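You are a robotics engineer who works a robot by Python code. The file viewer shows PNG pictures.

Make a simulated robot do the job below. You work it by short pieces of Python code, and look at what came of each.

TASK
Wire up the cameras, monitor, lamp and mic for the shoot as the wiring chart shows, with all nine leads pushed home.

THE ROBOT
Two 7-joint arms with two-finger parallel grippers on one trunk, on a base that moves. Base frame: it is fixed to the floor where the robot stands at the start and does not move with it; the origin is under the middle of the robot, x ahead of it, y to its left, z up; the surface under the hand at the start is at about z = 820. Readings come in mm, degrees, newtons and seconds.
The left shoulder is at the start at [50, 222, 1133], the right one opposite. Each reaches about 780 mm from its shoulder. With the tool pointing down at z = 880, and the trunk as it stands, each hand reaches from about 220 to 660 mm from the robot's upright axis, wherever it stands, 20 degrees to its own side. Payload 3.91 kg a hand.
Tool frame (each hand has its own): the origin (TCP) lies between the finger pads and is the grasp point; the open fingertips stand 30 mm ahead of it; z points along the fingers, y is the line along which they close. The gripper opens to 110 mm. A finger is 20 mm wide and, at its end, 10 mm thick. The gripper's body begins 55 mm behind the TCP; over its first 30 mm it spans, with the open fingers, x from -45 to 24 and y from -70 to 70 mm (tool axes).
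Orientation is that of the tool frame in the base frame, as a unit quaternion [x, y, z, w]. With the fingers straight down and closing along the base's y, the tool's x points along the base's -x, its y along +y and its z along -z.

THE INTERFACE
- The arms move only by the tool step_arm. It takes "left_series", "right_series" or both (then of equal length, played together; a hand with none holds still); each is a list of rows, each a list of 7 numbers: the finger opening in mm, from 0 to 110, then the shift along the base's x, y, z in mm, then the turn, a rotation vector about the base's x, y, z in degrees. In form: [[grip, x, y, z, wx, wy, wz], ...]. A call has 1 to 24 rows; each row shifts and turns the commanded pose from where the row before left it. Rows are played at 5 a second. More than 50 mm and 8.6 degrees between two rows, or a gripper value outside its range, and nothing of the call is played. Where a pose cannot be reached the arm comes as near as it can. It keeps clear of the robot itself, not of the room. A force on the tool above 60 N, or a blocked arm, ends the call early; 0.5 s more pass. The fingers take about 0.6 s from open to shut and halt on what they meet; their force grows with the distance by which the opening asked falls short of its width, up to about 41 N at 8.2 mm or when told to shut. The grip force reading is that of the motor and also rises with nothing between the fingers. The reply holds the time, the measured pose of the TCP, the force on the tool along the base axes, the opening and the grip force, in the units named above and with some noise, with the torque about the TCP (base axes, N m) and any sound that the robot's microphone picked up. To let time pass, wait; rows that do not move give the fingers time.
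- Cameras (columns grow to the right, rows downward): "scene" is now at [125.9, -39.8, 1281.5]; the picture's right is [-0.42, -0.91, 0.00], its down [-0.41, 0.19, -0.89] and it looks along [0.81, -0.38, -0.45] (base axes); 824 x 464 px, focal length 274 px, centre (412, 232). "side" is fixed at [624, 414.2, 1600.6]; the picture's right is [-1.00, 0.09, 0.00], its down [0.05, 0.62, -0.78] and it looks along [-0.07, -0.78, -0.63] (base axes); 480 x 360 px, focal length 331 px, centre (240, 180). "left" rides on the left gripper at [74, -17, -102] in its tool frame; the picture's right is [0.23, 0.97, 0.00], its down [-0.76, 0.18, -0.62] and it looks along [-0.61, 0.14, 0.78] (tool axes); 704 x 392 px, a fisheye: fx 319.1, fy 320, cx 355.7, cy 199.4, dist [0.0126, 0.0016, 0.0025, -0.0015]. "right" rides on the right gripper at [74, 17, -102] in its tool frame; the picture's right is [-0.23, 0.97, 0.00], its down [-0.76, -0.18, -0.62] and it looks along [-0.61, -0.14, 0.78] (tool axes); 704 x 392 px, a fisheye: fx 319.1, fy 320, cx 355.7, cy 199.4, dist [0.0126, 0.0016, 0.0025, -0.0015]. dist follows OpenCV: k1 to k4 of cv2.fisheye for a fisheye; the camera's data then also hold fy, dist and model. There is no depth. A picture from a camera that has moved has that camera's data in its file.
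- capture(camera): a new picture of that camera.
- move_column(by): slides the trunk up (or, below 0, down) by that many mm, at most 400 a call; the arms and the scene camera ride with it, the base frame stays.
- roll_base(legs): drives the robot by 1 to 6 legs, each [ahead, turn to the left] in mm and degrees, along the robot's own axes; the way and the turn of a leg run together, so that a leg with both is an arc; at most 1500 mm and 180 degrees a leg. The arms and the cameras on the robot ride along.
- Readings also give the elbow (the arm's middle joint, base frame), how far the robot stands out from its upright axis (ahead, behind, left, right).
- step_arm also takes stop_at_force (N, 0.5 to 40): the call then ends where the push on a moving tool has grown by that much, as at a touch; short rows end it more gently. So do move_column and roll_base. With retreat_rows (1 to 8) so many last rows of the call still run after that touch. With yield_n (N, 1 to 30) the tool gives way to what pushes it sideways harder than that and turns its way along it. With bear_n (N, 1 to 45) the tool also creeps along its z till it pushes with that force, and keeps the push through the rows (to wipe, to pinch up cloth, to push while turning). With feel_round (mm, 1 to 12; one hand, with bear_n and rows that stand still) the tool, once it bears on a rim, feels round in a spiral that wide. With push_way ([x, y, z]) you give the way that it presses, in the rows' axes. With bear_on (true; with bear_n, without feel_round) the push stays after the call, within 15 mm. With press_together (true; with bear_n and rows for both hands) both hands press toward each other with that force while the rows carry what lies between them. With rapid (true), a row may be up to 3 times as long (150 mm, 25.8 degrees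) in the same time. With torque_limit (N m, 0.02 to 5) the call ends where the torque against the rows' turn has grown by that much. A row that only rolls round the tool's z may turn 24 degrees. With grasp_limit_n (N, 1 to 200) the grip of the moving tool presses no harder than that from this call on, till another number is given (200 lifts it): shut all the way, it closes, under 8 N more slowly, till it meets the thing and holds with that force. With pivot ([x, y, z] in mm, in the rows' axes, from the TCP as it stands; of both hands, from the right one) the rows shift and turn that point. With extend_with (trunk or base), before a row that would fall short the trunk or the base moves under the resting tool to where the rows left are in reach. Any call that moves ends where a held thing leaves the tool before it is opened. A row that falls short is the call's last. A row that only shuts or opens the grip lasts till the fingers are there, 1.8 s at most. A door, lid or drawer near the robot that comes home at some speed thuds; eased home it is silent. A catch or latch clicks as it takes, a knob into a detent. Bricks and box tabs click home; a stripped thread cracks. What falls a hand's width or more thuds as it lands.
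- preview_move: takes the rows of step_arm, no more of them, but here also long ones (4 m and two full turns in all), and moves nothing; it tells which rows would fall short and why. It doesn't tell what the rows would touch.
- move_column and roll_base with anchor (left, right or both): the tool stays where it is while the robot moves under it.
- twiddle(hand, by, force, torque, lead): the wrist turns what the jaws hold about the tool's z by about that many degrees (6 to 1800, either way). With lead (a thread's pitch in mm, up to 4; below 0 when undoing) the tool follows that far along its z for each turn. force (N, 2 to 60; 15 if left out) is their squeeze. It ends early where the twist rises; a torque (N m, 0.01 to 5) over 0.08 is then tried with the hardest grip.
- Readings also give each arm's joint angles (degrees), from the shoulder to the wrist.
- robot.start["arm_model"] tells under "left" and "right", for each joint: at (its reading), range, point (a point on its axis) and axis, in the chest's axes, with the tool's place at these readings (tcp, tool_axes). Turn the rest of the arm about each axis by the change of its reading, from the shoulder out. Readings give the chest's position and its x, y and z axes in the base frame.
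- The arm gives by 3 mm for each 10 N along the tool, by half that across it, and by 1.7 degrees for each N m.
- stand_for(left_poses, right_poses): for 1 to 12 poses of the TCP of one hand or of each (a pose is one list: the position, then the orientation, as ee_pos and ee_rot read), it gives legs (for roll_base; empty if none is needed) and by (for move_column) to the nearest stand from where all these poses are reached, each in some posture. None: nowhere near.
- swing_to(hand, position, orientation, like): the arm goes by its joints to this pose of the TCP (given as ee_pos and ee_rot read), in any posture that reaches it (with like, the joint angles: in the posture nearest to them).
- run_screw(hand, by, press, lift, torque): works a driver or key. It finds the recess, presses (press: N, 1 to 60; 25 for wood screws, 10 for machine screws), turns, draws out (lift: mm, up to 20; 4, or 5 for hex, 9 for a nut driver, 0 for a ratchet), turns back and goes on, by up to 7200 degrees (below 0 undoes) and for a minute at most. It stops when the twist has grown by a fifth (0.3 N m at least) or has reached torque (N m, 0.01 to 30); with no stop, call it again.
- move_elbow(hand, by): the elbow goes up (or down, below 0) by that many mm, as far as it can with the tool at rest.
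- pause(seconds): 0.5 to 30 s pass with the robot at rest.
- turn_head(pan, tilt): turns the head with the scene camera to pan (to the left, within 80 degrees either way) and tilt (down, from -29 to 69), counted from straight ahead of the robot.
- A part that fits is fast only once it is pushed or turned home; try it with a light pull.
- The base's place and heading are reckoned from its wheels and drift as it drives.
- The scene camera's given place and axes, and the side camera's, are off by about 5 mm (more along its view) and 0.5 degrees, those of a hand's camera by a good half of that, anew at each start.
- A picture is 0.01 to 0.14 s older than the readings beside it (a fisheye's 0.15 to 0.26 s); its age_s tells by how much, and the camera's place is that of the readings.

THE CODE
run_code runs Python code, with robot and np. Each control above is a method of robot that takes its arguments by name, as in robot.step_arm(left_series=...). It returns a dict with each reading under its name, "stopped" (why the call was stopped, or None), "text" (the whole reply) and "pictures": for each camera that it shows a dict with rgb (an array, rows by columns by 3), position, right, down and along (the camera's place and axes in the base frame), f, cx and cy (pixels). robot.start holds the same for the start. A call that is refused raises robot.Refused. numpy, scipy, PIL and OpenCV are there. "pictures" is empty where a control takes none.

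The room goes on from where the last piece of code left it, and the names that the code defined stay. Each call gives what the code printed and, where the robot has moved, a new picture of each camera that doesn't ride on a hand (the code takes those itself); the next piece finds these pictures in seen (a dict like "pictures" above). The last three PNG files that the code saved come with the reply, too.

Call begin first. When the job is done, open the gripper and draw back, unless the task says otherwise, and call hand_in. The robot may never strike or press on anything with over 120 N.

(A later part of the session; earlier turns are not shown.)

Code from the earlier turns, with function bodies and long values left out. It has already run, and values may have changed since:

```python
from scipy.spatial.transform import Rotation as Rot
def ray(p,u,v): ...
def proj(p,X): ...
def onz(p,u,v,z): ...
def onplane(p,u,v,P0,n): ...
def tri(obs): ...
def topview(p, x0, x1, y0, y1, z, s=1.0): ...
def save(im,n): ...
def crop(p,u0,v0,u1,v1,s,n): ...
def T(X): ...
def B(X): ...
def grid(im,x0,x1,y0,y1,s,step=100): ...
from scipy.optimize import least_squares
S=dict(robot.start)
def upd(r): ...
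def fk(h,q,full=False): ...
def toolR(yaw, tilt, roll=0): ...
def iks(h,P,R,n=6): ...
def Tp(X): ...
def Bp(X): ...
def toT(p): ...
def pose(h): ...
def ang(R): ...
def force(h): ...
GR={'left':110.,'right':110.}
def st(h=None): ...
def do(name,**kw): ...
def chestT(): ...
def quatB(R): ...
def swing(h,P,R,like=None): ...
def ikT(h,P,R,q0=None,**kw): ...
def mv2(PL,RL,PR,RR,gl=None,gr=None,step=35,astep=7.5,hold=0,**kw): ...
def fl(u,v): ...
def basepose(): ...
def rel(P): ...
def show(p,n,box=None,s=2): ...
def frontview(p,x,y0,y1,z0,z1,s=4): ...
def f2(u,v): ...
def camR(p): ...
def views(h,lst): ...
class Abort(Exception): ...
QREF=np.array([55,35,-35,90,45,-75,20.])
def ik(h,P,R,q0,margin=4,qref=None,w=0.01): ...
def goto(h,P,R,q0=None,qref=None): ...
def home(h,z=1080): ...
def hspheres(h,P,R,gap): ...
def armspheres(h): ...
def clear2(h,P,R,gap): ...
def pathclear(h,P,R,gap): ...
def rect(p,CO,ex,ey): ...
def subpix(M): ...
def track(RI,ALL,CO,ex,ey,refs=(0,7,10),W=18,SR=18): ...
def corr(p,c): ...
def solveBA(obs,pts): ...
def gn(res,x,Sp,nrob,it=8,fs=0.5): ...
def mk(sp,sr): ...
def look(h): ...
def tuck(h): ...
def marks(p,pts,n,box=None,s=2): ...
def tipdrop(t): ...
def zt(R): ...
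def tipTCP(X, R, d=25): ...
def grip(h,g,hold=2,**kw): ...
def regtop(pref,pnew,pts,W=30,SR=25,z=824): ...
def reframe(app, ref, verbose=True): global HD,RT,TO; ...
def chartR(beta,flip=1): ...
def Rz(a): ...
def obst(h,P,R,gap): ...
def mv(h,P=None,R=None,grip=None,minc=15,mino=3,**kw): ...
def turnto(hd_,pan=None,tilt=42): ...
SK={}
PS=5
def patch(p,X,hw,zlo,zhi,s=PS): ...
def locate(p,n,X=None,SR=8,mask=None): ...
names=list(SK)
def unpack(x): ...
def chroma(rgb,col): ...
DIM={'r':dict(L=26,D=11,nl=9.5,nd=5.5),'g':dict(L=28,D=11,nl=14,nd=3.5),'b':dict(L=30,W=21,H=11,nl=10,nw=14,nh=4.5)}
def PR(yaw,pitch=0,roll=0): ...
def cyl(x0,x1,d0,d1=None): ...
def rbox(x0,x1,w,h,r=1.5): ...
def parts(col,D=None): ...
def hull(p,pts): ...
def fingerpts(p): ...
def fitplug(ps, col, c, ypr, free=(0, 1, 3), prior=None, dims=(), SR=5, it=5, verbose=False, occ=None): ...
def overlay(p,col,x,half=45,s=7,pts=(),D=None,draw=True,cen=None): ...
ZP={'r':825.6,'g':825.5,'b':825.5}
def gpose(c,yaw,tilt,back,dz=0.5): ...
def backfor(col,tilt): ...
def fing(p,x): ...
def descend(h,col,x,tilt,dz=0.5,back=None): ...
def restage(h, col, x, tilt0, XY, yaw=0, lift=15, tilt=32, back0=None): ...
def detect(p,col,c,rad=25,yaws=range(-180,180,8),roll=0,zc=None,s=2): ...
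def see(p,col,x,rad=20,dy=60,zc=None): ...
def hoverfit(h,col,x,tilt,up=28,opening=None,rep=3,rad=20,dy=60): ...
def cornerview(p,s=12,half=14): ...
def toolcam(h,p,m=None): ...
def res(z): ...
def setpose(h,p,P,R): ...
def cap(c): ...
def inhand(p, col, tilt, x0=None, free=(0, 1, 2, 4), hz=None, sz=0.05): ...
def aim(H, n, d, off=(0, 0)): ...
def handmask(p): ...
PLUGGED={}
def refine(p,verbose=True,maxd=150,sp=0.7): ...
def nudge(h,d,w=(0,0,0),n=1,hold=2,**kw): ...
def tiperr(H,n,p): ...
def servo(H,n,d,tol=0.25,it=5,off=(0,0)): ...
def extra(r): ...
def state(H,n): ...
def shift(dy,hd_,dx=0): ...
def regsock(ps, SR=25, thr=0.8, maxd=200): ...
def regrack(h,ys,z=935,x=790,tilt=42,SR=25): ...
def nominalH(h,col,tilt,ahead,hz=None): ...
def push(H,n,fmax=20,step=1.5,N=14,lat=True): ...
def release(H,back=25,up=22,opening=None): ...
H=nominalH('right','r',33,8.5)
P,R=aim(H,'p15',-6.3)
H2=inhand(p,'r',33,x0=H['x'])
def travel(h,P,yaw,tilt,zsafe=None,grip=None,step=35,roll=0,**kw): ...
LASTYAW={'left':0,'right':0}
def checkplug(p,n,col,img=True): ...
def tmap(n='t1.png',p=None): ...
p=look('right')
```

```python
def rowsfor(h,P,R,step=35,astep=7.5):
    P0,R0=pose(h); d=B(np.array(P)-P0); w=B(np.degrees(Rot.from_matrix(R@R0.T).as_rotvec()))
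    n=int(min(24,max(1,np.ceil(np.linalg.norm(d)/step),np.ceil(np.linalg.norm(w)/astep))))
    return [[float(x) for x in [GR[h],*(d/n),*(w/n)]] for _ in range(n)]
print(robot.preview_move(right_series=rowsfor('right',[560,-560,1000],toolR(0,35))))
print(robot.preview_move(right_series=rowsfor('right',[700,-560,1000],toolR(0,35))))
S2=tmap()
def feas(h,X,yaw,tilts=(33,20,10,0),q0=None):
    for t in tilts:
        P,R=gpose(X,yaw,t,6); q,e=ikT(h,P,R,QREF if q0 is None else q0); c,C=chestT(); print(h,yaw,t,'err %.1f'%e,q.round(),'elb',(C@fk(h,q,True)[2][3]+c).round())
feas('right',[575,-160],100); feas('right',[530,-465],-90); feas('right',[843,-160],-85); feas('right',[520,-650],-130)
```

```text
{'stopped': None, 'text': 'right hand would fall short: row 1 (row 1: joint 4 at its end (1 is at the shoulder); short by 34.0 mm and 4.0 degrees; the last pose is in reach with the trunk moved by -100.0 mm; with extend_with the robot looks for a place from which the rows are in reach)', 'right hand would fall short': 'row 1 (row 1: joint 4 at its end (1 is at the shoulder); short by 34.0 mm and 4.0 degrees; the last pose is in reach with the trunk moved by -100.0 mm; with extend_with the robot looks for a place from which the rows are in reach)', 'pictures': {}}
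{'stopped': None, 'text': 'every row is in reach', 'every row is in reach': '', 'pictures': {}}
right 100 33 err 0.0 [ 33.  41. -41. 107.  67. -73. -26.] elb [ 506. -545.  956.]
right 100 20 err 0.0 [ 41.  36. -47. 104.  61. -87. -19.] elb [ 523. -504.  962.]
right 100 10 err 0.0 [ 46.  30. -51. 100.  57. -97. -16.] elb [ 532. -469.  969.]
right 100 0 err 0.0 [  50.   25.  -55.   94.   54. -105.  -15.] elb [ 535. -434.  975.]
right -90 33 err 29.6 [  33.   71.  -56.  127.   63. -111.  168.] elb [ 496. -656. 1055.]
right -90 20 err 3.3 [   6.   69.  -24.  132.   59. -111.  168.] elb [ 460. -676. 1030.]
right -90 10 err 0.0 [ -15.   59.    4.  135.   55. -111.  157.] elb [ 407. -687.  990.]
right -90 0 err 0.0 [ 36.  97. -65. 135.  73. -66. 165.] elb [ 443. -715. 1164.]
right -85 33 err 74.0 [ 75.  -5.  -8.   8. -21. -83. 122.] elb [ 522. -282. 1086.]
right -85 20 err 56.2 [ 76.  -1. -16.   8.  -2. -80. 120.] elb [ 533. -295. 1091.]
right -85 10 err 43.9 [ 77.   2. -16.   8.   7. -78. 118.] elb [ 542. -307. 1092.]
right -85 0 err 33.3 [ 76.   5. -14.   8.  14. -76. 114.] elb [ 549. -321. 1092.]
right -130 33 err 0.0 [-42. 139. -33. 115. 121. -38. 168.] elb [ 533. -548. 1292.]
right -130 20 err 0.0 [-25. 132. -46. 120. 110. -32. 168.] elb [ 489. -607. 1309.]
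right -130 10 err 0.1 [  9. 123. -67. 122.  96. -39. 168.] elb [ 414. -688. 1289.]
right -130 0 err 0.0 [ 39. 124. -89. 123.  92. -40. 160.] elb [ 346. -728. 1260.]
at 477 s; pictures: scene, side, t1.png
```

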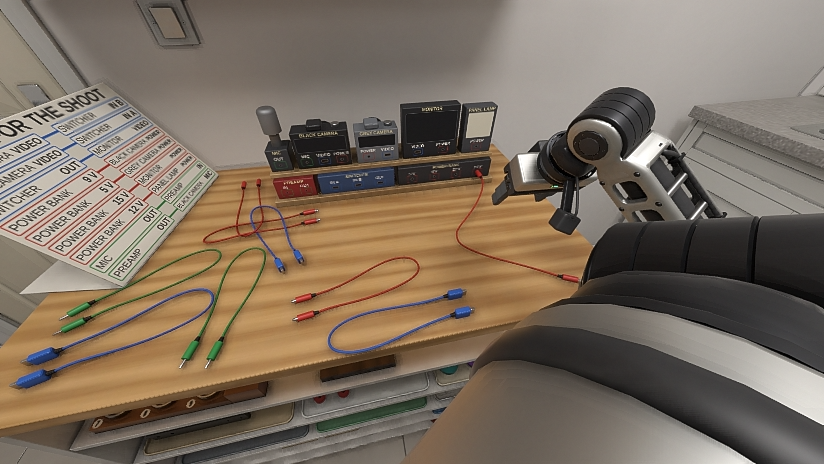

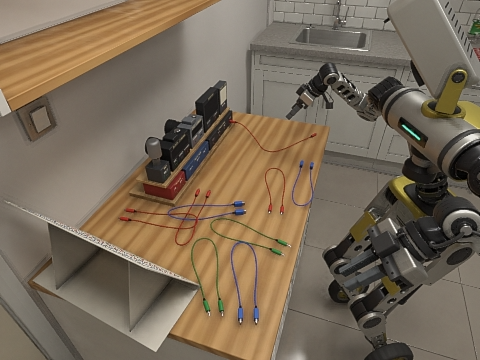

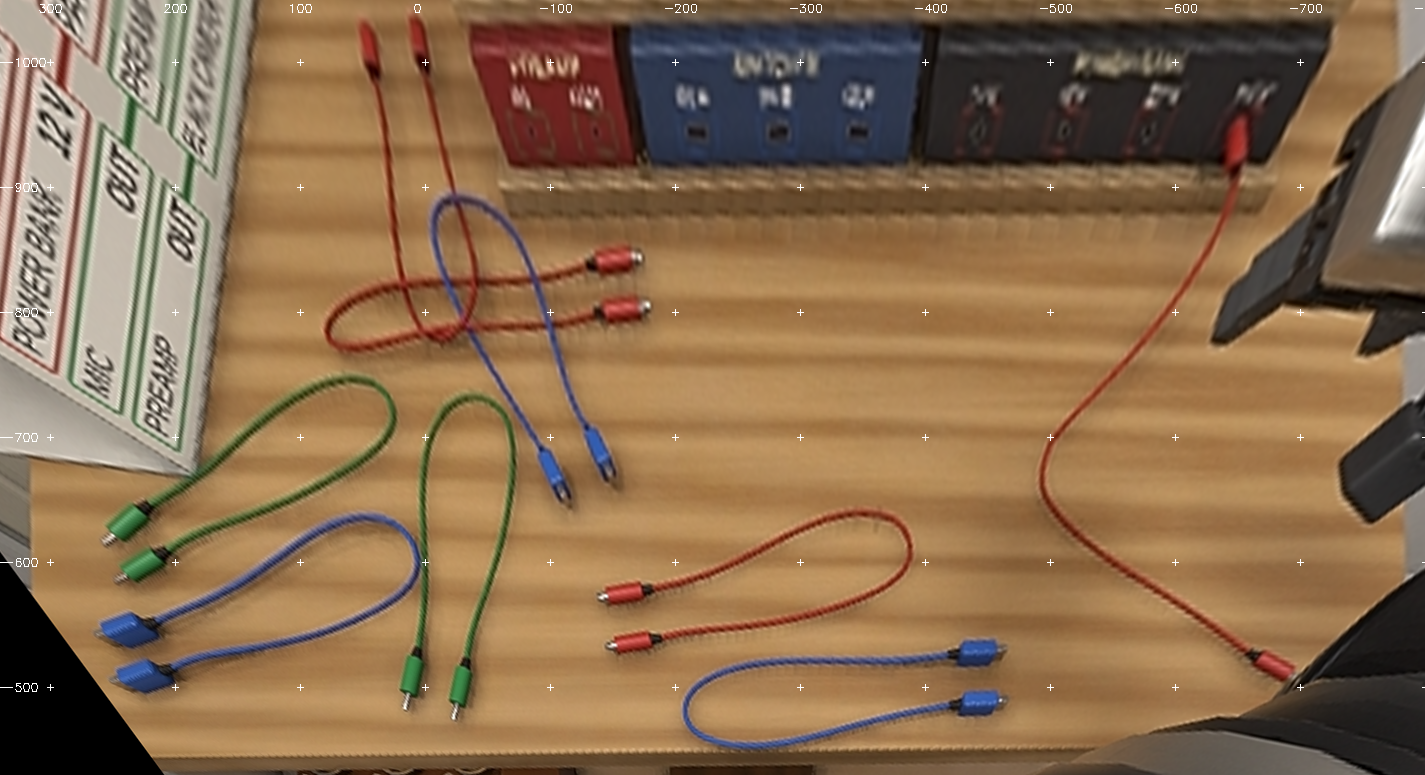

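```python
_mv2=mv
def mv(h,P=None,R=None,check=True,**kw):
    P0,R0=pose(h); P=P0 if P is None else np.array(P,float); R=R0 if R is None else R
    if check and (np.linalg.norm(P-P0)>25 or Rot.from_matrix(R@R0.T).magnitude()>0.15):
        t=robot.preview_move(**{h+'_series':rowsfor(h,P,R)})['text']
        if 'every row is in reach' not in t: raise Abort('preview: '+t[:260])
    return _mv2(h,P,R,**kw)
def backfor(col,tilt): return 20*np.cos(np.radians(tilt))-(DIM[col]['L']/2-4.5) if tilt>15 else 11
def touchdown(h,col,x,tilt,p,back=None,touch=True):
    P,R=gpose(x,x[3],tilt,backfor(col,tilt) if back is None else back,0.8)
    dP=p['P']-p['Prep']; P=P-dP*[1,1,0]
    mv(h,P+[0,0,8],R,step=10,fix=False,hold=1)
    r=mv(h,P,R,step=3,hold=3,fix=False); F=force(h)
    if touch:
        for k in range(6):
            if F[2]>1.4: break
            nudge(h,[0,0,-0.6],hold=4); F=force(h)
    print('  down z',pose(h)[0][2]-P[2]+0.8,'F',F,'dxy',(pose(h)[0]-P)[:2])
    return F
def pick(h,col,x,tilt,touch=True,**kw):
    x,p=hoverfit(h,col,x,tilt,**kw); i1=overlay(p,col,x,s=5)
    touchdown(h,col,x,tilt,p,touch=touch)
    t=ang(pose(h)[1])[1]
    w=DIM[col].get('D') or (DIM[col]['W'] if abs(x[5])<45 else DIM[col]['H'])
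    grip(h,w+2,hold=0); grip(h,0); print('  gap',S[h+'_finger_gap'],'F',force(h))
    if abs(S[h+'_finger_gap']-(w-1.1))>1.3: show(cap(h),'a2.png'); raise Abort('odd gap')
    nudge(h,[0,0,25],n=4,hold=2)
    return x,t,i1
travel('right',[650,-400,960],50,30); travel('right',[578,-175,900],100,33,grip=26)
x,t,i1=pick('right','r',[575,-160,825.6,100,0,0],33)
p=look('right'); H=inhand(p,'r',t); save(np.hstack([i1[:448],H['img']]),'a1.png'); st('right')
```

```text
see [ 575.38 -156.55  825.6    99.67    0.      0.  ] score 53 e 0.09 60
  down z 1.7934926114869996 F [-0.68 -1.18  0.2 ] dxy [-1.42 -1.59]
  gap 10.8 F [-0.62  0.16  0.1 ]
  inhand [ 7.65  0.38  5.53  0.   -0.72  0.  ] e 0.06 16
right P [ 576.52 -173.1   874.8 ] ytr [99.5  32.97  0.  ] F [0.6  0.37 0.3 ] gap 10.8 gf 41.2 q [-63, 145, 30, 109, 130, -12, -36] elb [ 572. -475. 1242.]
at 495 s; pictures: scene, side, a1.png
```

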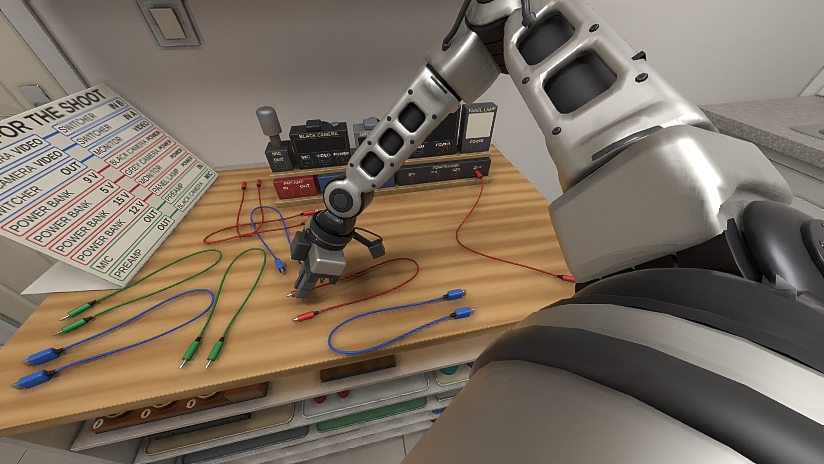

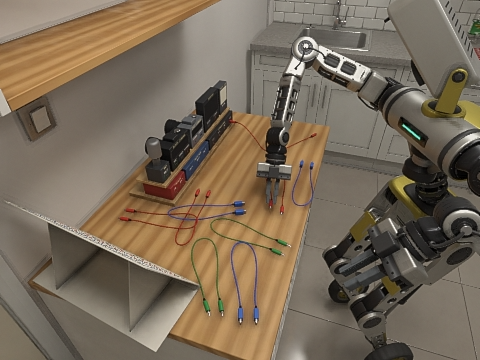

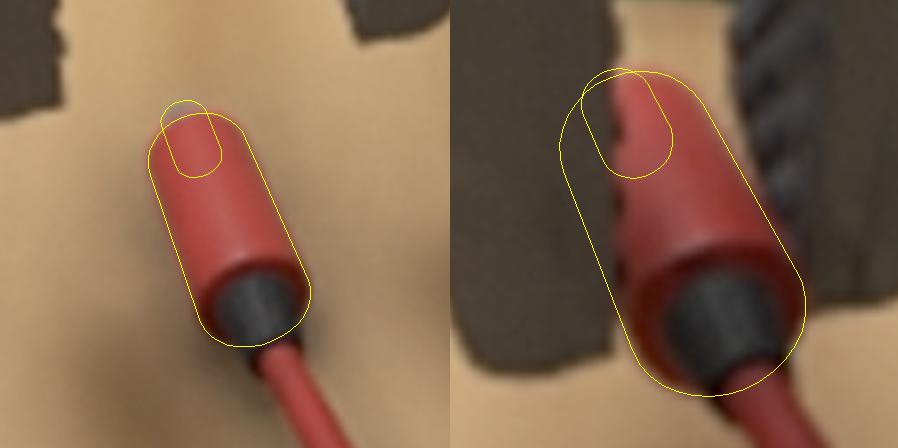

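```python
def elbow(h,zt=1000,lo=950,hi=1075):
    z=S[h+'_elbow'][2]
    if z>hi or z<lo:
        do('move_elbow',hand=h,by=float(np.clip(zt-z,-300,300))); print('  elbow',round(z),'->',round(S[h+'_elbow'][2]),np.round(S[h+'_joint angles']))
elbow('right'); st('right')
def travel(h,P,yaw,tilt,zsafe=None,grip=None,step=35,roll=0,**kw):
    P0,R0=pose(h); a0=ang(R0); P=np.array(P,float)
    if zsafe is not None and P0[2]<zsafe-2: mv(h,[P0[0],P0[1],zsafe],R0,fix=False,step=step,**kw); P0,R0=pose(h)
    if abs(a0[0])>150 and a0[0]*LASTYAW[h]<0 and abs(LASTYAW[h])>120: a0[0]+=360*np.sign(LASTYAW[h])
    P1=P.copy(); 
    if zsafe is not None: P1[2]=max(P[2],zsafe)
    n=int(1+max(abs(yaw-a0[0])//60,np.linalg.norm(P1-P0)//180))
    for t in np.arange(1,n+1)/n:
        elbow(h)
        mv(h,P0+(P1-P0)*t,toolR(*(a0+(np.array([yaw,tilt,roll])-a0)*t)),grip=grip,fix=False,step=step,**kw)
    LASTYAW[h]=yaw
    if P1[2]>P[2]+1: mv(h,P,toolR(yaw,tilt,roll),fix=False,step=step,**kw)
    elbow(h)
travel('right',[700,-330,890],30,33,step=20); travel('right',[770,-559,880],0,33,step=20); st('right')
```

```text
>>  | right hand out of reach, approached as far as the arm can: row 1
  elbow 1242 -> 1224 [-66. 141.  36. 109. 115. -16. -24.]
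right P [ 576.52 -173.1   875.  ] ytr [99.61 32.86  0.04] F [-0.14 -0.17  0.7 ] gap 10.8 gf 41.3 q [-66, 141, 36, 109, 115, -16, -24] elb [ 572. -492. 1224.]
  >>  | right hand out of reach, approached as far as the arm can: row 1
  elbow 1224 -> 1226 [-66. 141.  36. 109. 115. -16. -25.]
Traceback (most recent call last):
  File "code65", line 20, in <module>
    travel('right',[700,-330,890],30,33,step=20); travel('right',[770,-559,880],0,33,step=20); st('right')
    ~~~~~~^^^^^^^^^^^^^^^^^^^^^^^^^^^^^^^^^^^^^^
  File "code65", line 16, in travel
    mv(h,P0+(P1-P0)*t,toolR(*(a0+(np.array([yaw,tilt,roll])-a0)*t)),grip=grip,fix=False,step=step,**kw)
    ~~^^^^^^^^^^^^^^^^^^^^^^^^^^^^^^^^^^^^^^^^^^^^^^^^^^^^^^^^^^^^^^^^^^^^^^^^^^^^^^^^^^^^^^^^^^^^^^^^^
  File "code64", line 7, in mv
    if 'every row is in reach' not in t: raise Abort('preview: '+t[:260])
                                         ^^^^^^^^^^^^^^^^^^^^^^^^^^^^^^^^
Abort: preview: right hand would fall short: row 3 (row 3: joint 2 at its end (1 is at the shoulder); short by 16.0 mm and 6.0 degrees; another posture of the arm reaches the last pose; with extend_with the robot looks for a place from which the rows are in reach)
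at 496 s; pictures: scene, side
```

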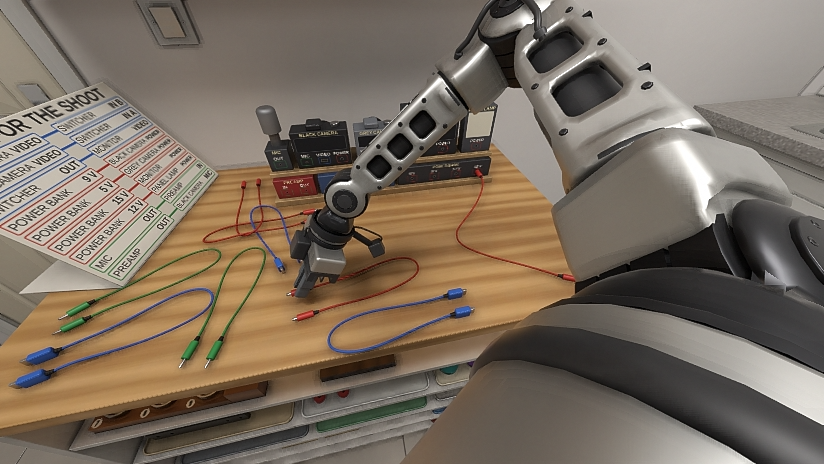

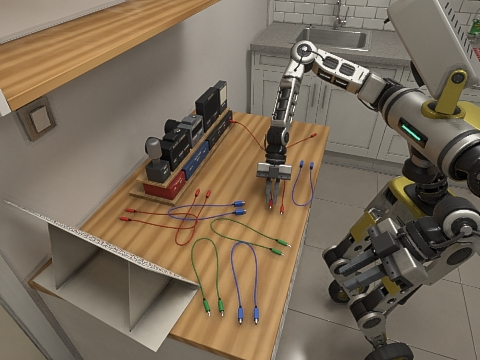

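```python
nudge('right',[0,0,-23.5],n=4,hold=2); st('right'); grip('right',14); grip('right',26); nudge('right',[0,0,60],n=3); nudge('right',[0,0,70],n=3)
P,R=pose('right'); goto('right',[600,-180,1000],toolR(95,33),q0=[45,35,-45,105,65,-80,-25],qref=[55,30,-50,100,65,-80,-25]); st('right')
x,t,i1=pick('right','r',[575,-157,825.6,100,0,0],33)
p=look('right'); H=inhand(p,'r',t); save(np.hstack([i1[:448],H['img']]),'a1.png'); st('right')
```

```text
right P [ 575.22 -173.89  852.8 ] ytr [99.59 32.95 -0.02] F [ 0.16 -0.37  0.4 ] gap 10.8 gf 40.8 q [-66, 147, 29, 108, 131, -9, -39] elb [ 573. -466. 1228.]
right P [ 598.99 -179.68 1001.  ] ytr [95.11 33.07 -0.13] F [-1.18 -0.3   0.  ] gap 25.7 gf 0.1 q [54, 46, -41, 111, 80, -86, -11] elb [ 555. -537. 1031.]
  see [ 573.53 -155.33  825.6   100.38    0.      0.  ] score 54 e 0.13 60
  down z 0.3934926114870223 F [ 0.03 -1.3   3.7 ] dxy [0.69 0.03]
  gap 10.8 F [-0.48 -0.65  2.3 ]
  inhand [7.65 0.03 5.67 0.   0.8  0.  ] e 0.05 15
right P [ 575.36 -171.97  873.3 ] ytr [100.54  33.07   0.05] F [ 0.54 -0.97 -0.2 ] gap 10.7 gf 41.2 q [40, 45, -47, 109, 71, -72, -22] elb [ 526. -550.  985.]
at 514 s; pictures: scene, side, a1.png
```

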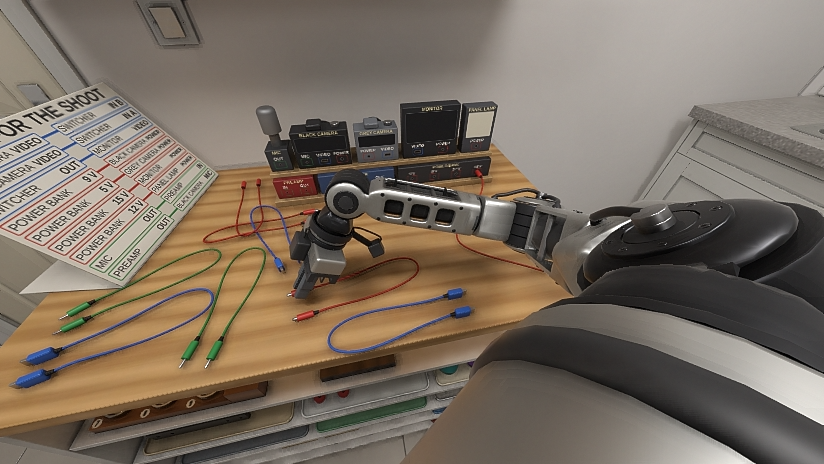

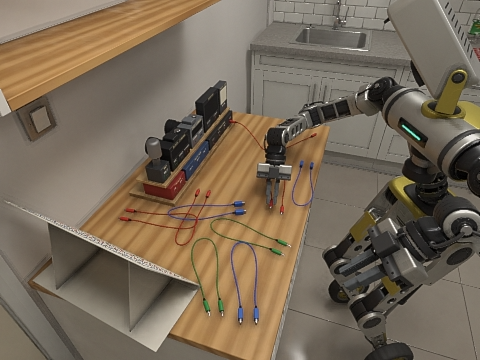

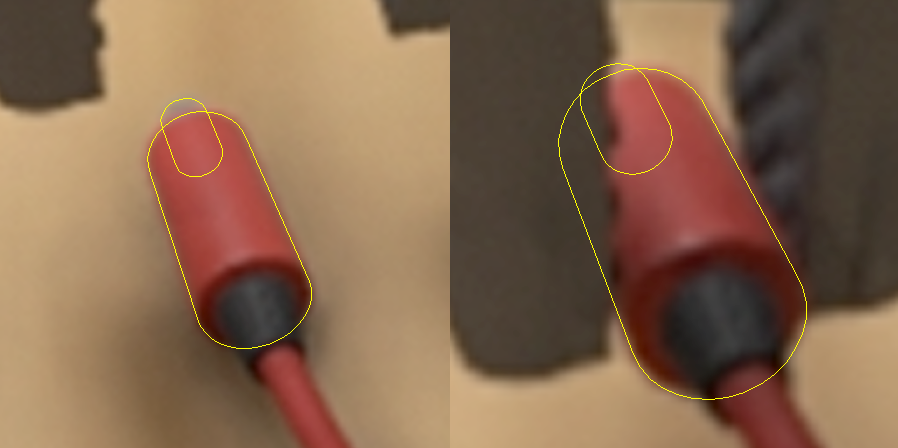

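```python
def insert(H,n,fmax=20,off=(0,0),frim=7.5):
    h=H['h']; nl=DIM[H['col']]['nl']
    P,R=aim(H,n,12,off); mv(h,P,R,step=12,fix=False); elbow(h)
    p,e=servo(H,n,3,tol=0.35,it=4,off=off); snap=False; c=np.zeros(3)
    for k in range(22):
        if e[0]<0.3: c=np.r_[0,-0.5*(e[1:]-off)]
        r=nudge(h,np.array([1.6,0,0])+c,n=2,hold=3); p,e=state(H,n); F=force(h); snap|='snap' in r['text'] or 'click' in r['text']
        c=np.array([0,*np.clip(np.where(np.abs(F[1:])>1.5,F[1:]*0.12,0),-.5,.5)])
        if 'out of reach' in r['text'] or r['stopped']: raise Abort('reach/stop')
        if e[0]<1.6 and F[0]<-frim:
            nudge(h,[-5,0,0],n=2); print('  BLOCKED at rim'); return False,p
        if F[0]<-fmax: break
    print('  snap',snap,'depth %.1f of %.1f'%(e[0],nl)); 
    return (snap and e[0]>nl-1.6),p
travel('right',[700,-330,885],30,33,step=20); travel('right',[800,-559,885],0,33,step=20); st('right')
p=look('right'); H=inhand(p,'r',t)
ok,p=insert(H,'p12'); print(ok)
H2=inhand(p,'r',t,x0=H['x']); save(np.hstack([H['img'],H2['img']]),'a1.png')
```

```text
elbow 1090 -> 1011 [  1.  63.  -0. 109.  46. -72.  35.]
right P [ 799.37 -559.95  886.8 ] ytr [ 0.05 33.41 -0.1 ] F [ 0.06 -0.63  0.4 ] gap 10.7 gf 40.5 q [-7, 66, 12, 94, 49, -68, 33] elb [ 439. -688. 1021.]
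  inhand [7.66 0.01 5.64 0.   0.42 0.  ] e 0.07 15
  refine [('p5', 0.98, [-0.3, -0.1]), ('p9', 0.98, [-0.2, 0.0])] dP [-0.17  0.12  0.08]
  err [-8.68  1.97 -0.94] rot [-0.01 -0.07 -0.01] F [0.5  0.11 0.1 ]
  err [-0.63 -0.01  0.01] rot [-0.03 -0.06 -0.03] F [ 1.21 -1.    0.1 ]
  tip [-1.51 -0.51 -0.2 ] F [-0.09 -0.04 -0.3 ] M [-0.02 -0.02 -0.02] gap 10.7
  tip [-0.01  0.09  0.25] F [-1.05 -0.35 -0.4 ] M [0.02 0.04 0.  ] gap 10.7
  tip [0.43 0.01 0.39] F [-1.41  0.47 -0.3 ] M [0.   0.   0.01] gap 10.7
  tip [2.37 0.05 0.32] F [-3.15  1.45 -0.7 ] M [0.03 0.08 0.01] gap 10.7
  tip [2.78 0.01 0.34] F [-4.32  2.36  1.3 ] M [0.06 0.06 0.04] gap 10.7
  tip [3.86 0.02 0.32] F [-5.3   0.61 -0.4 ] M [ 0.03  0.12 -0.02] gap 10.7
  tip [4.29 0.06 0.37] F [-6.65 -0.53  1.2 ] M [-0.    0.18 -0.01] gap 10.7
  tip [5.34 0.02 0.4 ] F [-10.39   0.     2.8 ] M [-0.    0.18 -0.04] gap 10.7
  tip [7.54 0.06 0.32] F [-8.44 -0.45  0.2 ] M [0.   0.17 0.03] gap 10.7
  >>  | heard: snap
  tip [8.67 0.06 0.22] F [-8.55  1.04  0.9 ] M [0.04 0.19 0.  ] gap 10.7
  tip [9.28 0.02 0.21] F [-10.99  -0.37   1.3 ] M [0.02 0.18 0.  ] gap 10.7
  tip [9.22 0.   0.3 ] F [-13.52  -0.07   1.5 ] M [-0.01  0.25  0.  ] gap 10.7
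  tip [ 9.22 -0.    0.17] F [-19.12  -0.02   0.9 ] M [0.02 0.33 0.04] gap 10.7
  tip [9.2  0.01 0.11] F [-21.64  -0.26   1.6 ] M [0.   0.38 0.  ] gap 10.7
  snap True depth 9.2 of 9.5
True
  inhand [7.22 0.02 5.74 0.   1.64 0.  ] e 0.06 15
at 543 s; pictures: scene, side, a1.png
```

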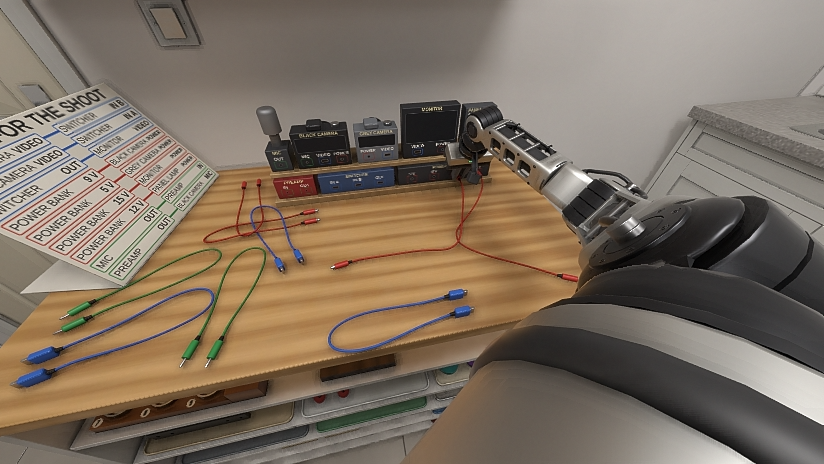

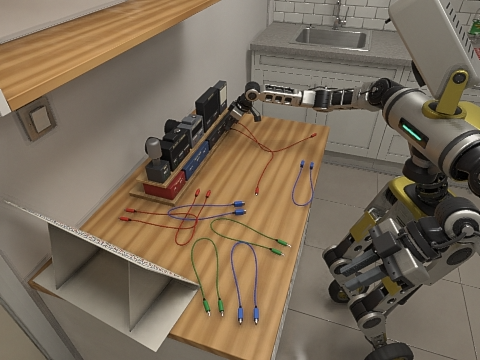

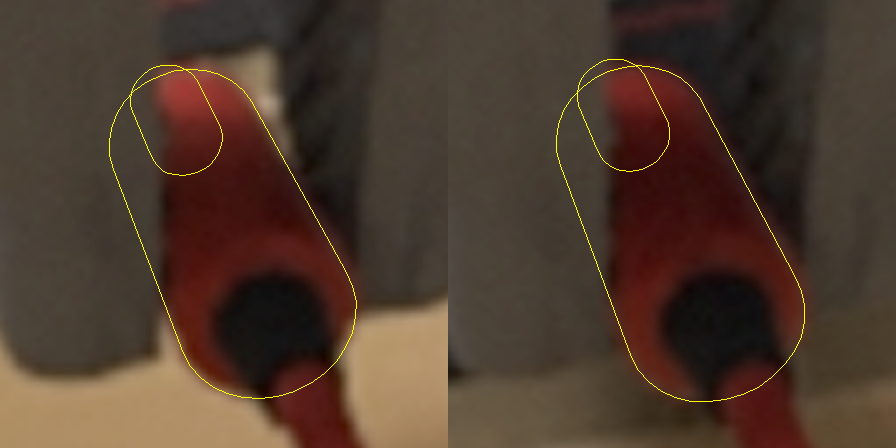

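```python
PLUGGED['p12']=1
def finish(H,n,side=1):
    h=H['h']; release(H); PLUGGED[n]=1
    X=SK[n]; mv(h,X+[-70,side*30,52],toolR(-side*30,33),grip=70,fix=False); p=look(h); return checkplug(p,n,H['col'])
def park(h='right'):
    P,R=pose(h); mv(h,[min(P[0],780),P[1],max(P[2],990)],toolR(0,35),fix=False); elbow(h)
    goto(h,[720,-720,1040],toolR(0,40),qref=[35,50,-10,90,50,-75,20])
def sfind(p,col,XY,rad=25,roll=0):
    x,s_=detect(p,col,[XY[0],XY[1],0],rad,roll=roll,s=1); print('  found',x,round(s_)); return x
save(finish(H,'p12'),'a1.png'); park(); st('right'); S2=tmap()
```

```text
check p12 gap to panel -0.9 yaw,pitch [ 0.42 -1.2 ] e 0.5 56 refs 4
right P [ 718.42 -718.01 1040.4 ] ytr [ 0.02 39.97  0.43] F [-0.16  0.37  0.1 ] gap 70.0 gf 0.0 q [-27, 56, 73, 100, 58, -91, 2] elb [ 371. -714. 1008.]
at 553 s; pictures: scene, side, a1.png, t1.png
```

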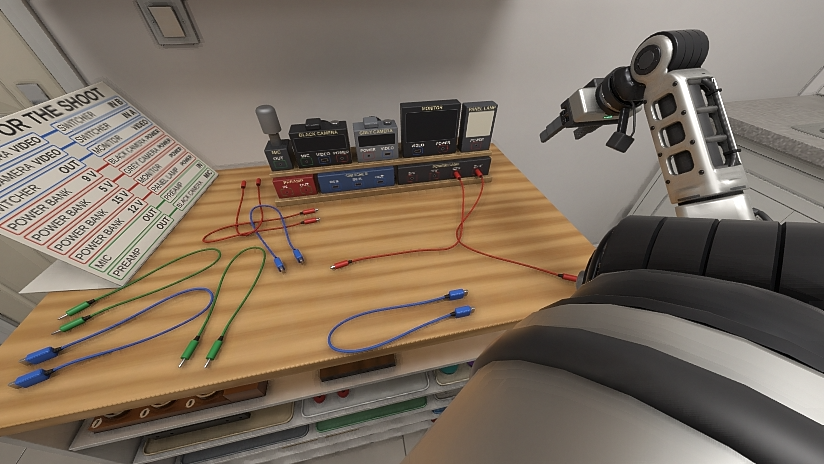

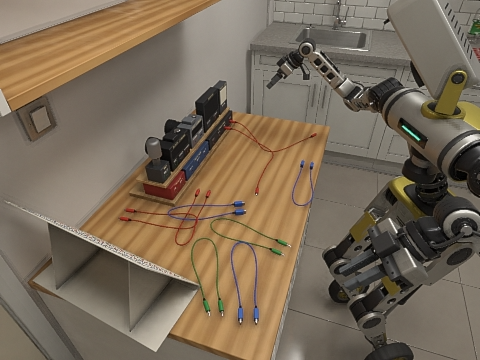

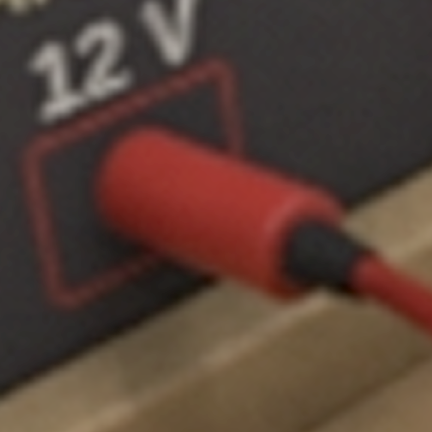

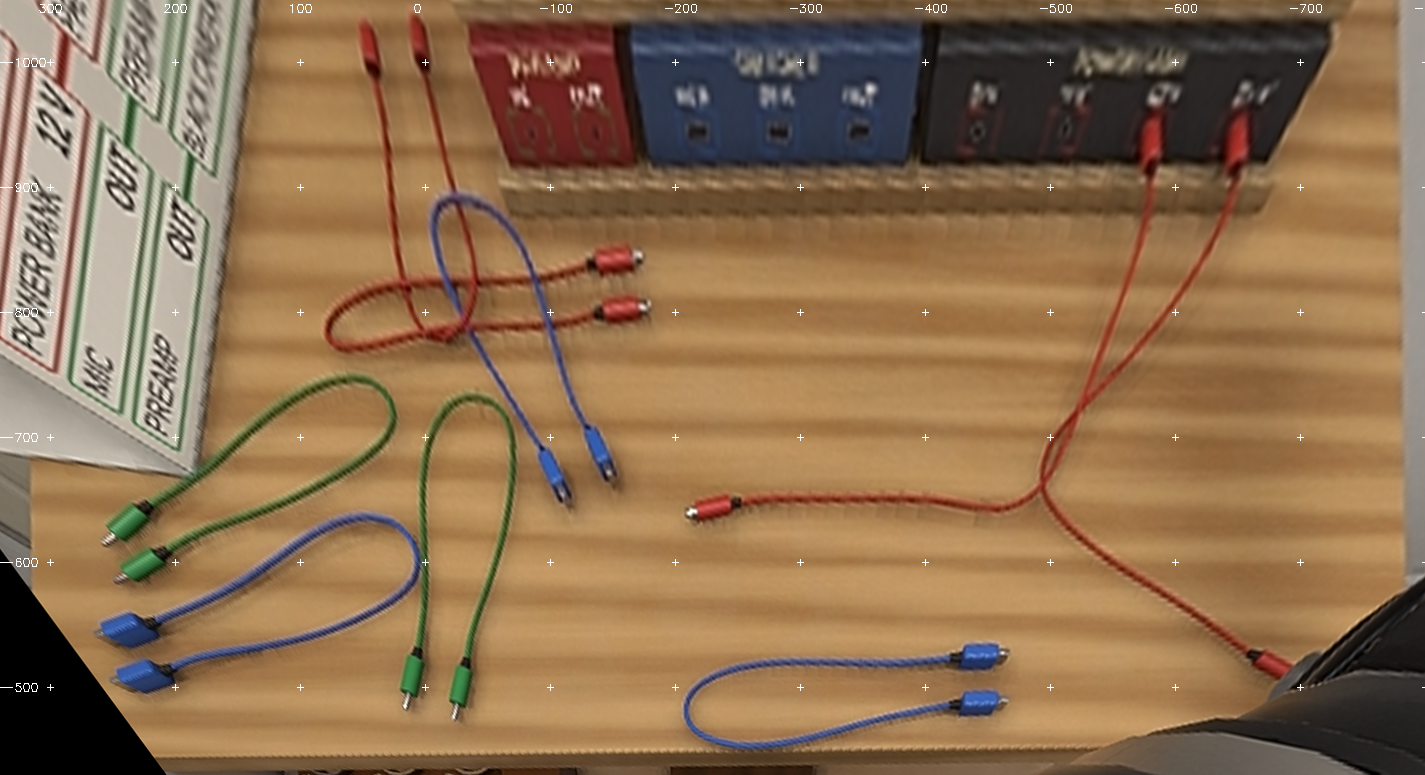

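```python
QP=[55,30,-50,100,60,-80,0]
def over(h,x,tilt,z=1000,q0=None,opening=26):
    P,R=gpose(x,x[3],tilt,7); P[2]=z
    P0,R0=pose(h)
    if P0[2]<z-15: mv(h,[min(P0[0],800),P0[1],z],R0,fix=False)
    goto(h,P,R,q0=QP if q0 is None else q0,qref=QP); LASTYAW[h]=x[3]; grip(h,opening,hold=0); print('  q',np.round(S[h+'_joint angles']),'elb',Tp(S[h+'_elbow']).round())
x=sfind(S2,'r',[643,-230]); over('right',x,33)
x,t,i1=pick('right','r',x,33)
p=look('right'); H=inhand(p,'r',t)
travel('right',[720,-400,950],30,33,step=20); travel('right',[820,-619,950],0,33,step=20); st('right')
p=look('right'); H1=inhand(p,'r',t); save(np.hstack([i1[:448],H['img'],H1['img']]),'a1.png')
print(ikT('right',*aim(H,'lamp',-14)))
```

```text
found [ 643.  -230.   825.6  108.     0.     0. ] 35
  q [ 49.  48. -28. 100.  89. -96. -39.] elb [ 543. -558. 1022.]
  see [ 644.09 -227.09  825.6   102.49    0.      0.  ] score 55 e 0.12 59
  down z -1.006507388512955 F [0.52 0.56 2.2 ] dxy [ 0.48 -0.5 ]
  gap 10.1 F [0.42 0.29 2.6 ]
  inhand [ 8.43 -0.03  5.54  0.   -0.59  0.  ] e 0.07 12
right P [ 819.34 -618.79  953.2 ] ytr [ 0.28 32.96  0.11] F [ 0.3  -0.19 -0.5 ] gap 10.1 gf 40.7 q [-14, 75, 25, 86, 62, -68, 23] elb [ 443. -706. 1072.]
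  inhand [7.94 0.02 5.61 0.   0.09 0.  ] e 0.12 12
(array([ 34.7 ,  64.29,  -5.95,  60.48,  51.05, -71.13,   7.4 ]), np.float64(0.00787459385667642))
at 577 s; pictures: scene, side, a1.png
```

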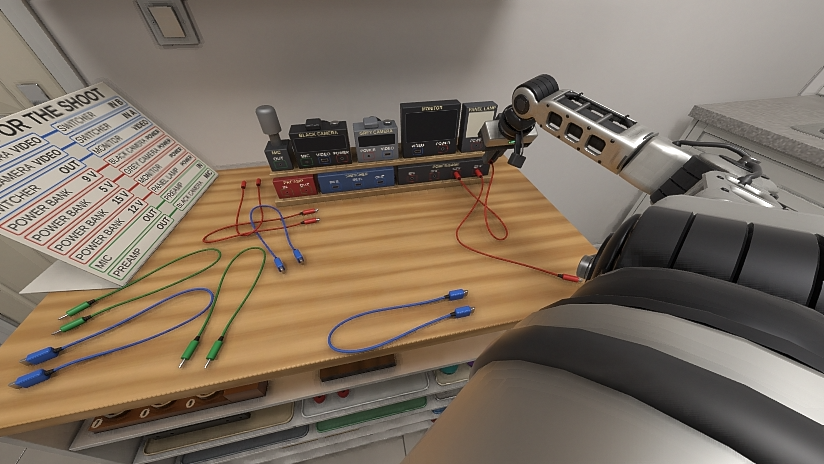

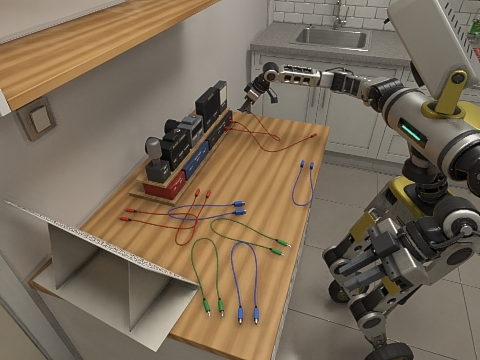

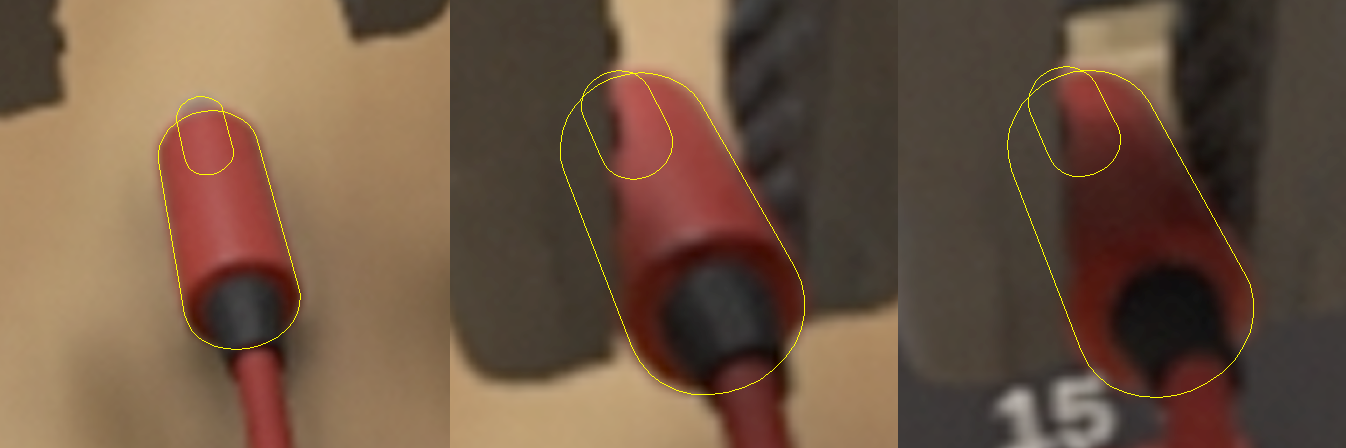

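```python
H=H1
ok,p=insert(H,'lamp',off=(0,0.2)); print(ok)
if ok: save(finish(H,'lamp'),'a1.png'); park(); S2=tmap()
```

```text
refine [('p9', 0.98, [1.2, -0.0]), ('p12', 0.98, [1.0, 0.1]), ('mVID', 0.86, [1.5, 0.2]), ('mPOW', 0.98, [1.3, 0.1])] dP [ 0.29 -0.99 -0.25]
  err [-8.33 -0.54 -3.27] rot [ 0.09 -0.5   0.35] F [-0.83 -0.59 -0.5 ]
  err [ 0.31  0.74 -0.06] rot [ 0.14 -0.01 -0.31] F [-0.57  0.3   0.4 ]
  err [-0.7  -1.27  0.77] rot [ 0.12 -0.04 -0.24] F [-0.19 -0.3  -0.1 ]
  err [ 0.3   0.53 -0.49] rot [ 0.14 -0.03 -0.26] F [ 0.8  -1.07  0.3 ]
  tip [-1.12 -0.24  0.36] F [ 0.32 -0.73 -0.3 ] M [0.08 0.01 0.01] gap 10.1
  tip [-0.21 -0.01  0.69] F [-1.04 -0.13  1.7 ] M [-0.   -0.02  0.01] gap 10.1
  tip [1.55 0.32 0.39] F [-2.78 -1.12  1.6 ] M [-0.05 -0.01 -0.03] gap 10.1
  tip [2.23 0.27 0.37] F [-3.88  0.36  0.2 ] M [ 0.04 -0.01  0.03] gap 10.1
  tip [3.3  0.27 0.32] F [-4.99  0.42  1.2 ] M [ 0.01  0.06 -0.03] gap 10.1
  tip [3.98 0.34 0.46] F [-7.07 -0.83  0.7 ] M [-0.03  0.12 -0.02] gap 10.1
  tip [4.15 0.09 0.5 ] F [-8.49 -0.58  0.4 ] M [0.02 0.18 0.  ] gap 10.1
  tip [4.95 0.23 0.28] F [-10.41  -0.44   0.7 ] M [ 0.01  0.21 -0.03] gap 10.1
  >>  | heard: snap
  tip [ 7.13 -0.08  0.55] F [-9.07  1.24  1.4 ] M [-0.01  0.19  0.  ] gap 10.1
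  tip [9.41 0.37 0.24] F [-7.34 -0.95  0.3 ] M [-0.03  0.17 -0.05] gap 10.1
  tip [9.66 0.54 0.05] F [-13.39   0.86   0.3 ] M [-0.02  0.24  0.03] gap 10.1
  tip [ 9.35  0.3  -0.08] F [-16.98   1.57   0.8 ] M [0.01 0.35 0.01] gap 10.1
  tip [ 9.37  0.36 -0.39] F [-21.62   0.95   0.5 ] M [ 0.01  0.51 -0.03] gap 10.1
  snap True depth 9.4 of 9.5
True
  check lamp gap to panel 0.2 yaw,pitch [0.96 0.67] e 0.19 56 refs 3
  >>  | right hand out of reach, approached as far as the arm can: row 1
  elbow 1245 -> 1085 [ 145.  105. -133.  100.   62.  -73.   32.]
at 617 s; pictures: scene, side, a1.png, t1.png
```

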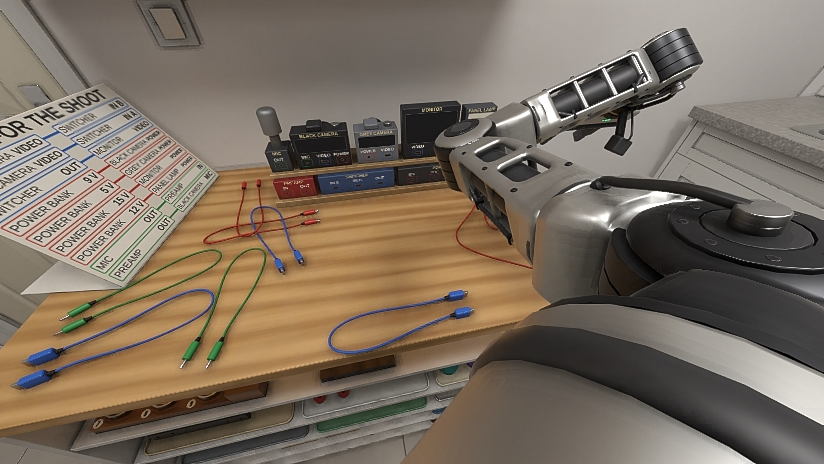

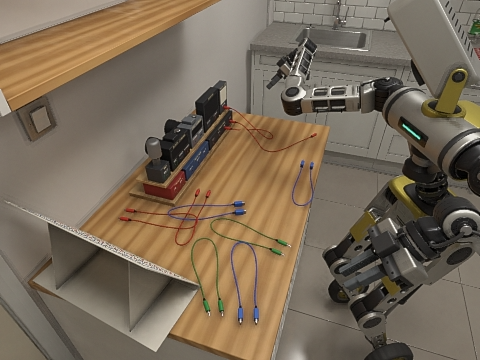

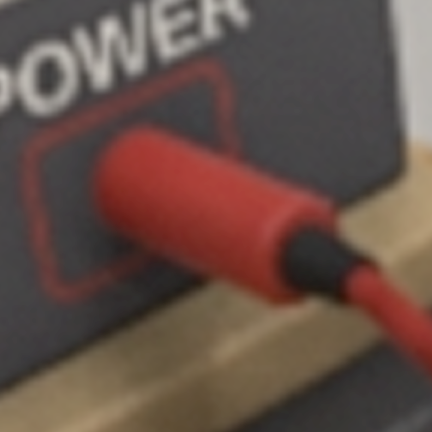

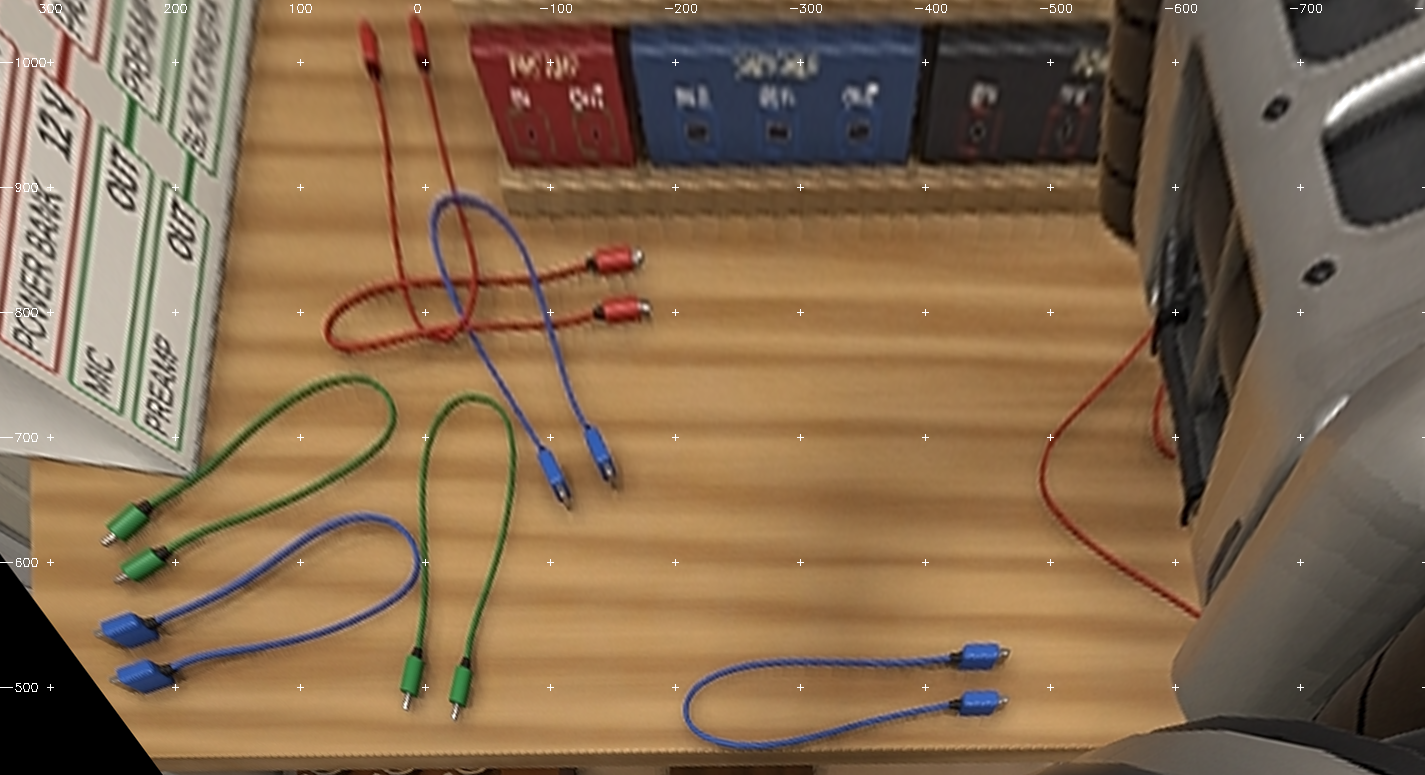

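```python
st()
print(ikT('right',[720,-720,1040],toolR(0,40),QREF,qref=[35,50,-10,90,50,-75,20]))
for X,yaw in(([803,-160],-85),([843,-152],-85),([680,-138],-160),([665,-103],-160),([525,-445],-88),([488,-445],-88),([515,-685],-125)):
    print(X); feas('right',X,yaw,tilts=(33,15,0)); feas('right',X,yaw+180,tilts=(0,)); feas('left',X,yaw,tilts=(33,))
```

```text
left P [ 318.51  216.37 1080.  ] ytr [21.82 44.77 -0.04] F [ 0.21 -0.23 -0.2 ] gap 20.5 gf 0.0 q [17, 81, 3, 128, 74, -72, 29] elb [ -70.  185. 1108.]
right P [ 719.91 -719.65 1040.3 ] ytr [ 0.13 40.15  0.06] F [0.05 1.12 0.2 ] gap 70.3 gf 0.0 q [76, 26, 77, 100, -38, -106, -76] elb [ 583. -447. 1082.]
base [ 132.42 -299.23] 31.9 out [463.0, 293.0, 584.0, 723.0] chest [ 129.75 -298.88 1145.8 ] travel [-386.0, 96.0] t 616.8
(array([  15.26,   44.38,   64.81,  100.71,   29.03, -111.  ,  -20.09]), np.float64(0.0024764574524519857))
[803, -160]
right -85 33 err 54.4 [ 74.  -8.  -1.   8. -28. -88. 124.] elb [ 514. -274. 1086.]
right -85 15 err 28.7 [ 76.  -2. -14.   8.   0. -84. 121.] elb [ 531. -294. 1092.]
right -85 0 err 10.6 [ 76.   3. -18.   8.  18. -81. 116.] elb [ 544. -314. 1093.]
right 95 0 err 12.9 [ 78.   4. -57.   8.  56. -79. -61.] elb [ 542. -311. 1093.]
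left -85 33 err 119.1 [ 75. -19. -90.  19. 112. -48. -85.] elb [ 341.  -41. 1075.]
[843, -152]
right -85 33 err 78.3 [ 75.  -5. -10.   8. -19. -82. 123.] elb [ 520. -281. 1087.]
right -85 15 err 53.8 [ 76.  -0. -15.   8.   2. -78. 120.] elb [ 535. -300. 1093.]
right -85 0 err 36.8 [ 76.   4. -14.   8.  14. -75. 115.] elb [ 547. -319. 1093.]
right 95 0 err 39.0 [ 77.   5. -50.   8.  50. -73. -62.] elb [ 545. -316. 1093.]
left -85 33 err 149.1 [ 75. -19. -90.  18. 112. -43. -85.] elb [ 341.  -41. 1075.]
[680, -138]
right -160 33 err 31.7 [  77.   -0.  -75.    8.   84. -103. -159.] elb [ 526. -290. 1085.]
right -160 15 err 0.0 [  67.    8.  -48.   37.   54. -104. -147.] elb [ 540. -336. 1041.]
right -160 0 err 0.0 [  59.   19.  -54.   66.   53.  -98. -133.] elb [ 547. -396. 1010.]
right 20 0 err 0.0 [ 59.  17. -50.  63.  50. -99.  44.] elb [ 543. -387. 1007.]
left -160 33 err 156.2 [  84.  -19. -138.   17.  160.  -74.  168.] elb [ 345.  -32. 1101.]
[665, -103]
right -160 33 err 37.9 [  78.   -3.  -79.    8.   89. -100. -156.] elb [ 516. -276. 1086.]
right -160 15 err 0.0 [  70.    0.  -47.   27.   52. -102. -148.] elb [ 524. -300. 1055.]
right -160 0 err 0.0 [  62.   13.  -56.   61.   53.  -97. -131.] elb [ 541. -366. 1017.]
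right 20 0 err 0.0 [ 61.  11. -52.  57.  49. -98.  45.] elb [ 536. -356. 1013.]
left -160 33 err 141.0 [  83.  -19. -143.   13.  160.  -79.  168.] elb [ 344.  -31. 1097.]
[525, -445]
right -88 33 err 35.1 [  39.   68.  -61.  127.   63. -111.  168.] elb [ 507. -643. 1051.]
right -88 15 err 0.0 [   6.   66.  -24.  134.   58. -109.  168.] elb [ 459. -673. 1021.]
right -88 0 err 0.0 [ 33.  92. -61. 136.  71. -70. 167.] elb [ 457. -708. 1147.]
right 92 0 err 0.0 [ 32.  90. -59. 136.  70. -71. -12.] elb [ 461. -705. 1139.]
left -88 33 err 36.7 [ 60. -19. -90.  71.  78. -54. -35.] elb [ 318.  -56. 1010.]
[488, -445]
right -88 33 err 48.2 [  21.   68.  -46.  134.   59. -111.  168.] elb [ 482. -661. 1036.]
right -88 15 err 8.4 [  -6.   63.  -15.  140.   55. -111.  168.] elb [ 434. -681. 1006.]
right -88 0 err 9.4 [ 115.   96. -143.  140.   68.  -74.  168.] elb [ 440. -718. 1124.]
right 92 0 err 9.1 [ 29.  91. -59. 140.  69. -71.  -8.] elb [ 460. -706. 1141.]
left -88 33 err 21.4 [ 58. -19. -90.  75.  74. -58. -30.] elb [ 315.  -58. 1002.]
[515, -685]
right -125 33 err 0.0 [-38. 134. -39. 115. 110. -38. 168.] elb [ 522. -577. 1292.]
right -125 15 err 0.0 [ 39. 119. -85. 119.  85. -57. 162.] elb [ 368. -731. 1244.]
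right -125 0 err 0.0 [ 37. 126. -92. 118. 100. -36. 144.] elb [ 344. -726. 1272.]
right 55 0 err 0.0 [ 38. 125. -91. 118.  98. -37. -34.] elb [ 345. -728. 1267.]
left -125 33 err 228.2 [ 36. -19. -90.  78.  62. -39. -62.] elb [253. -97. 924.]
at 617 s; pictures: none, as the robot has not moved
```

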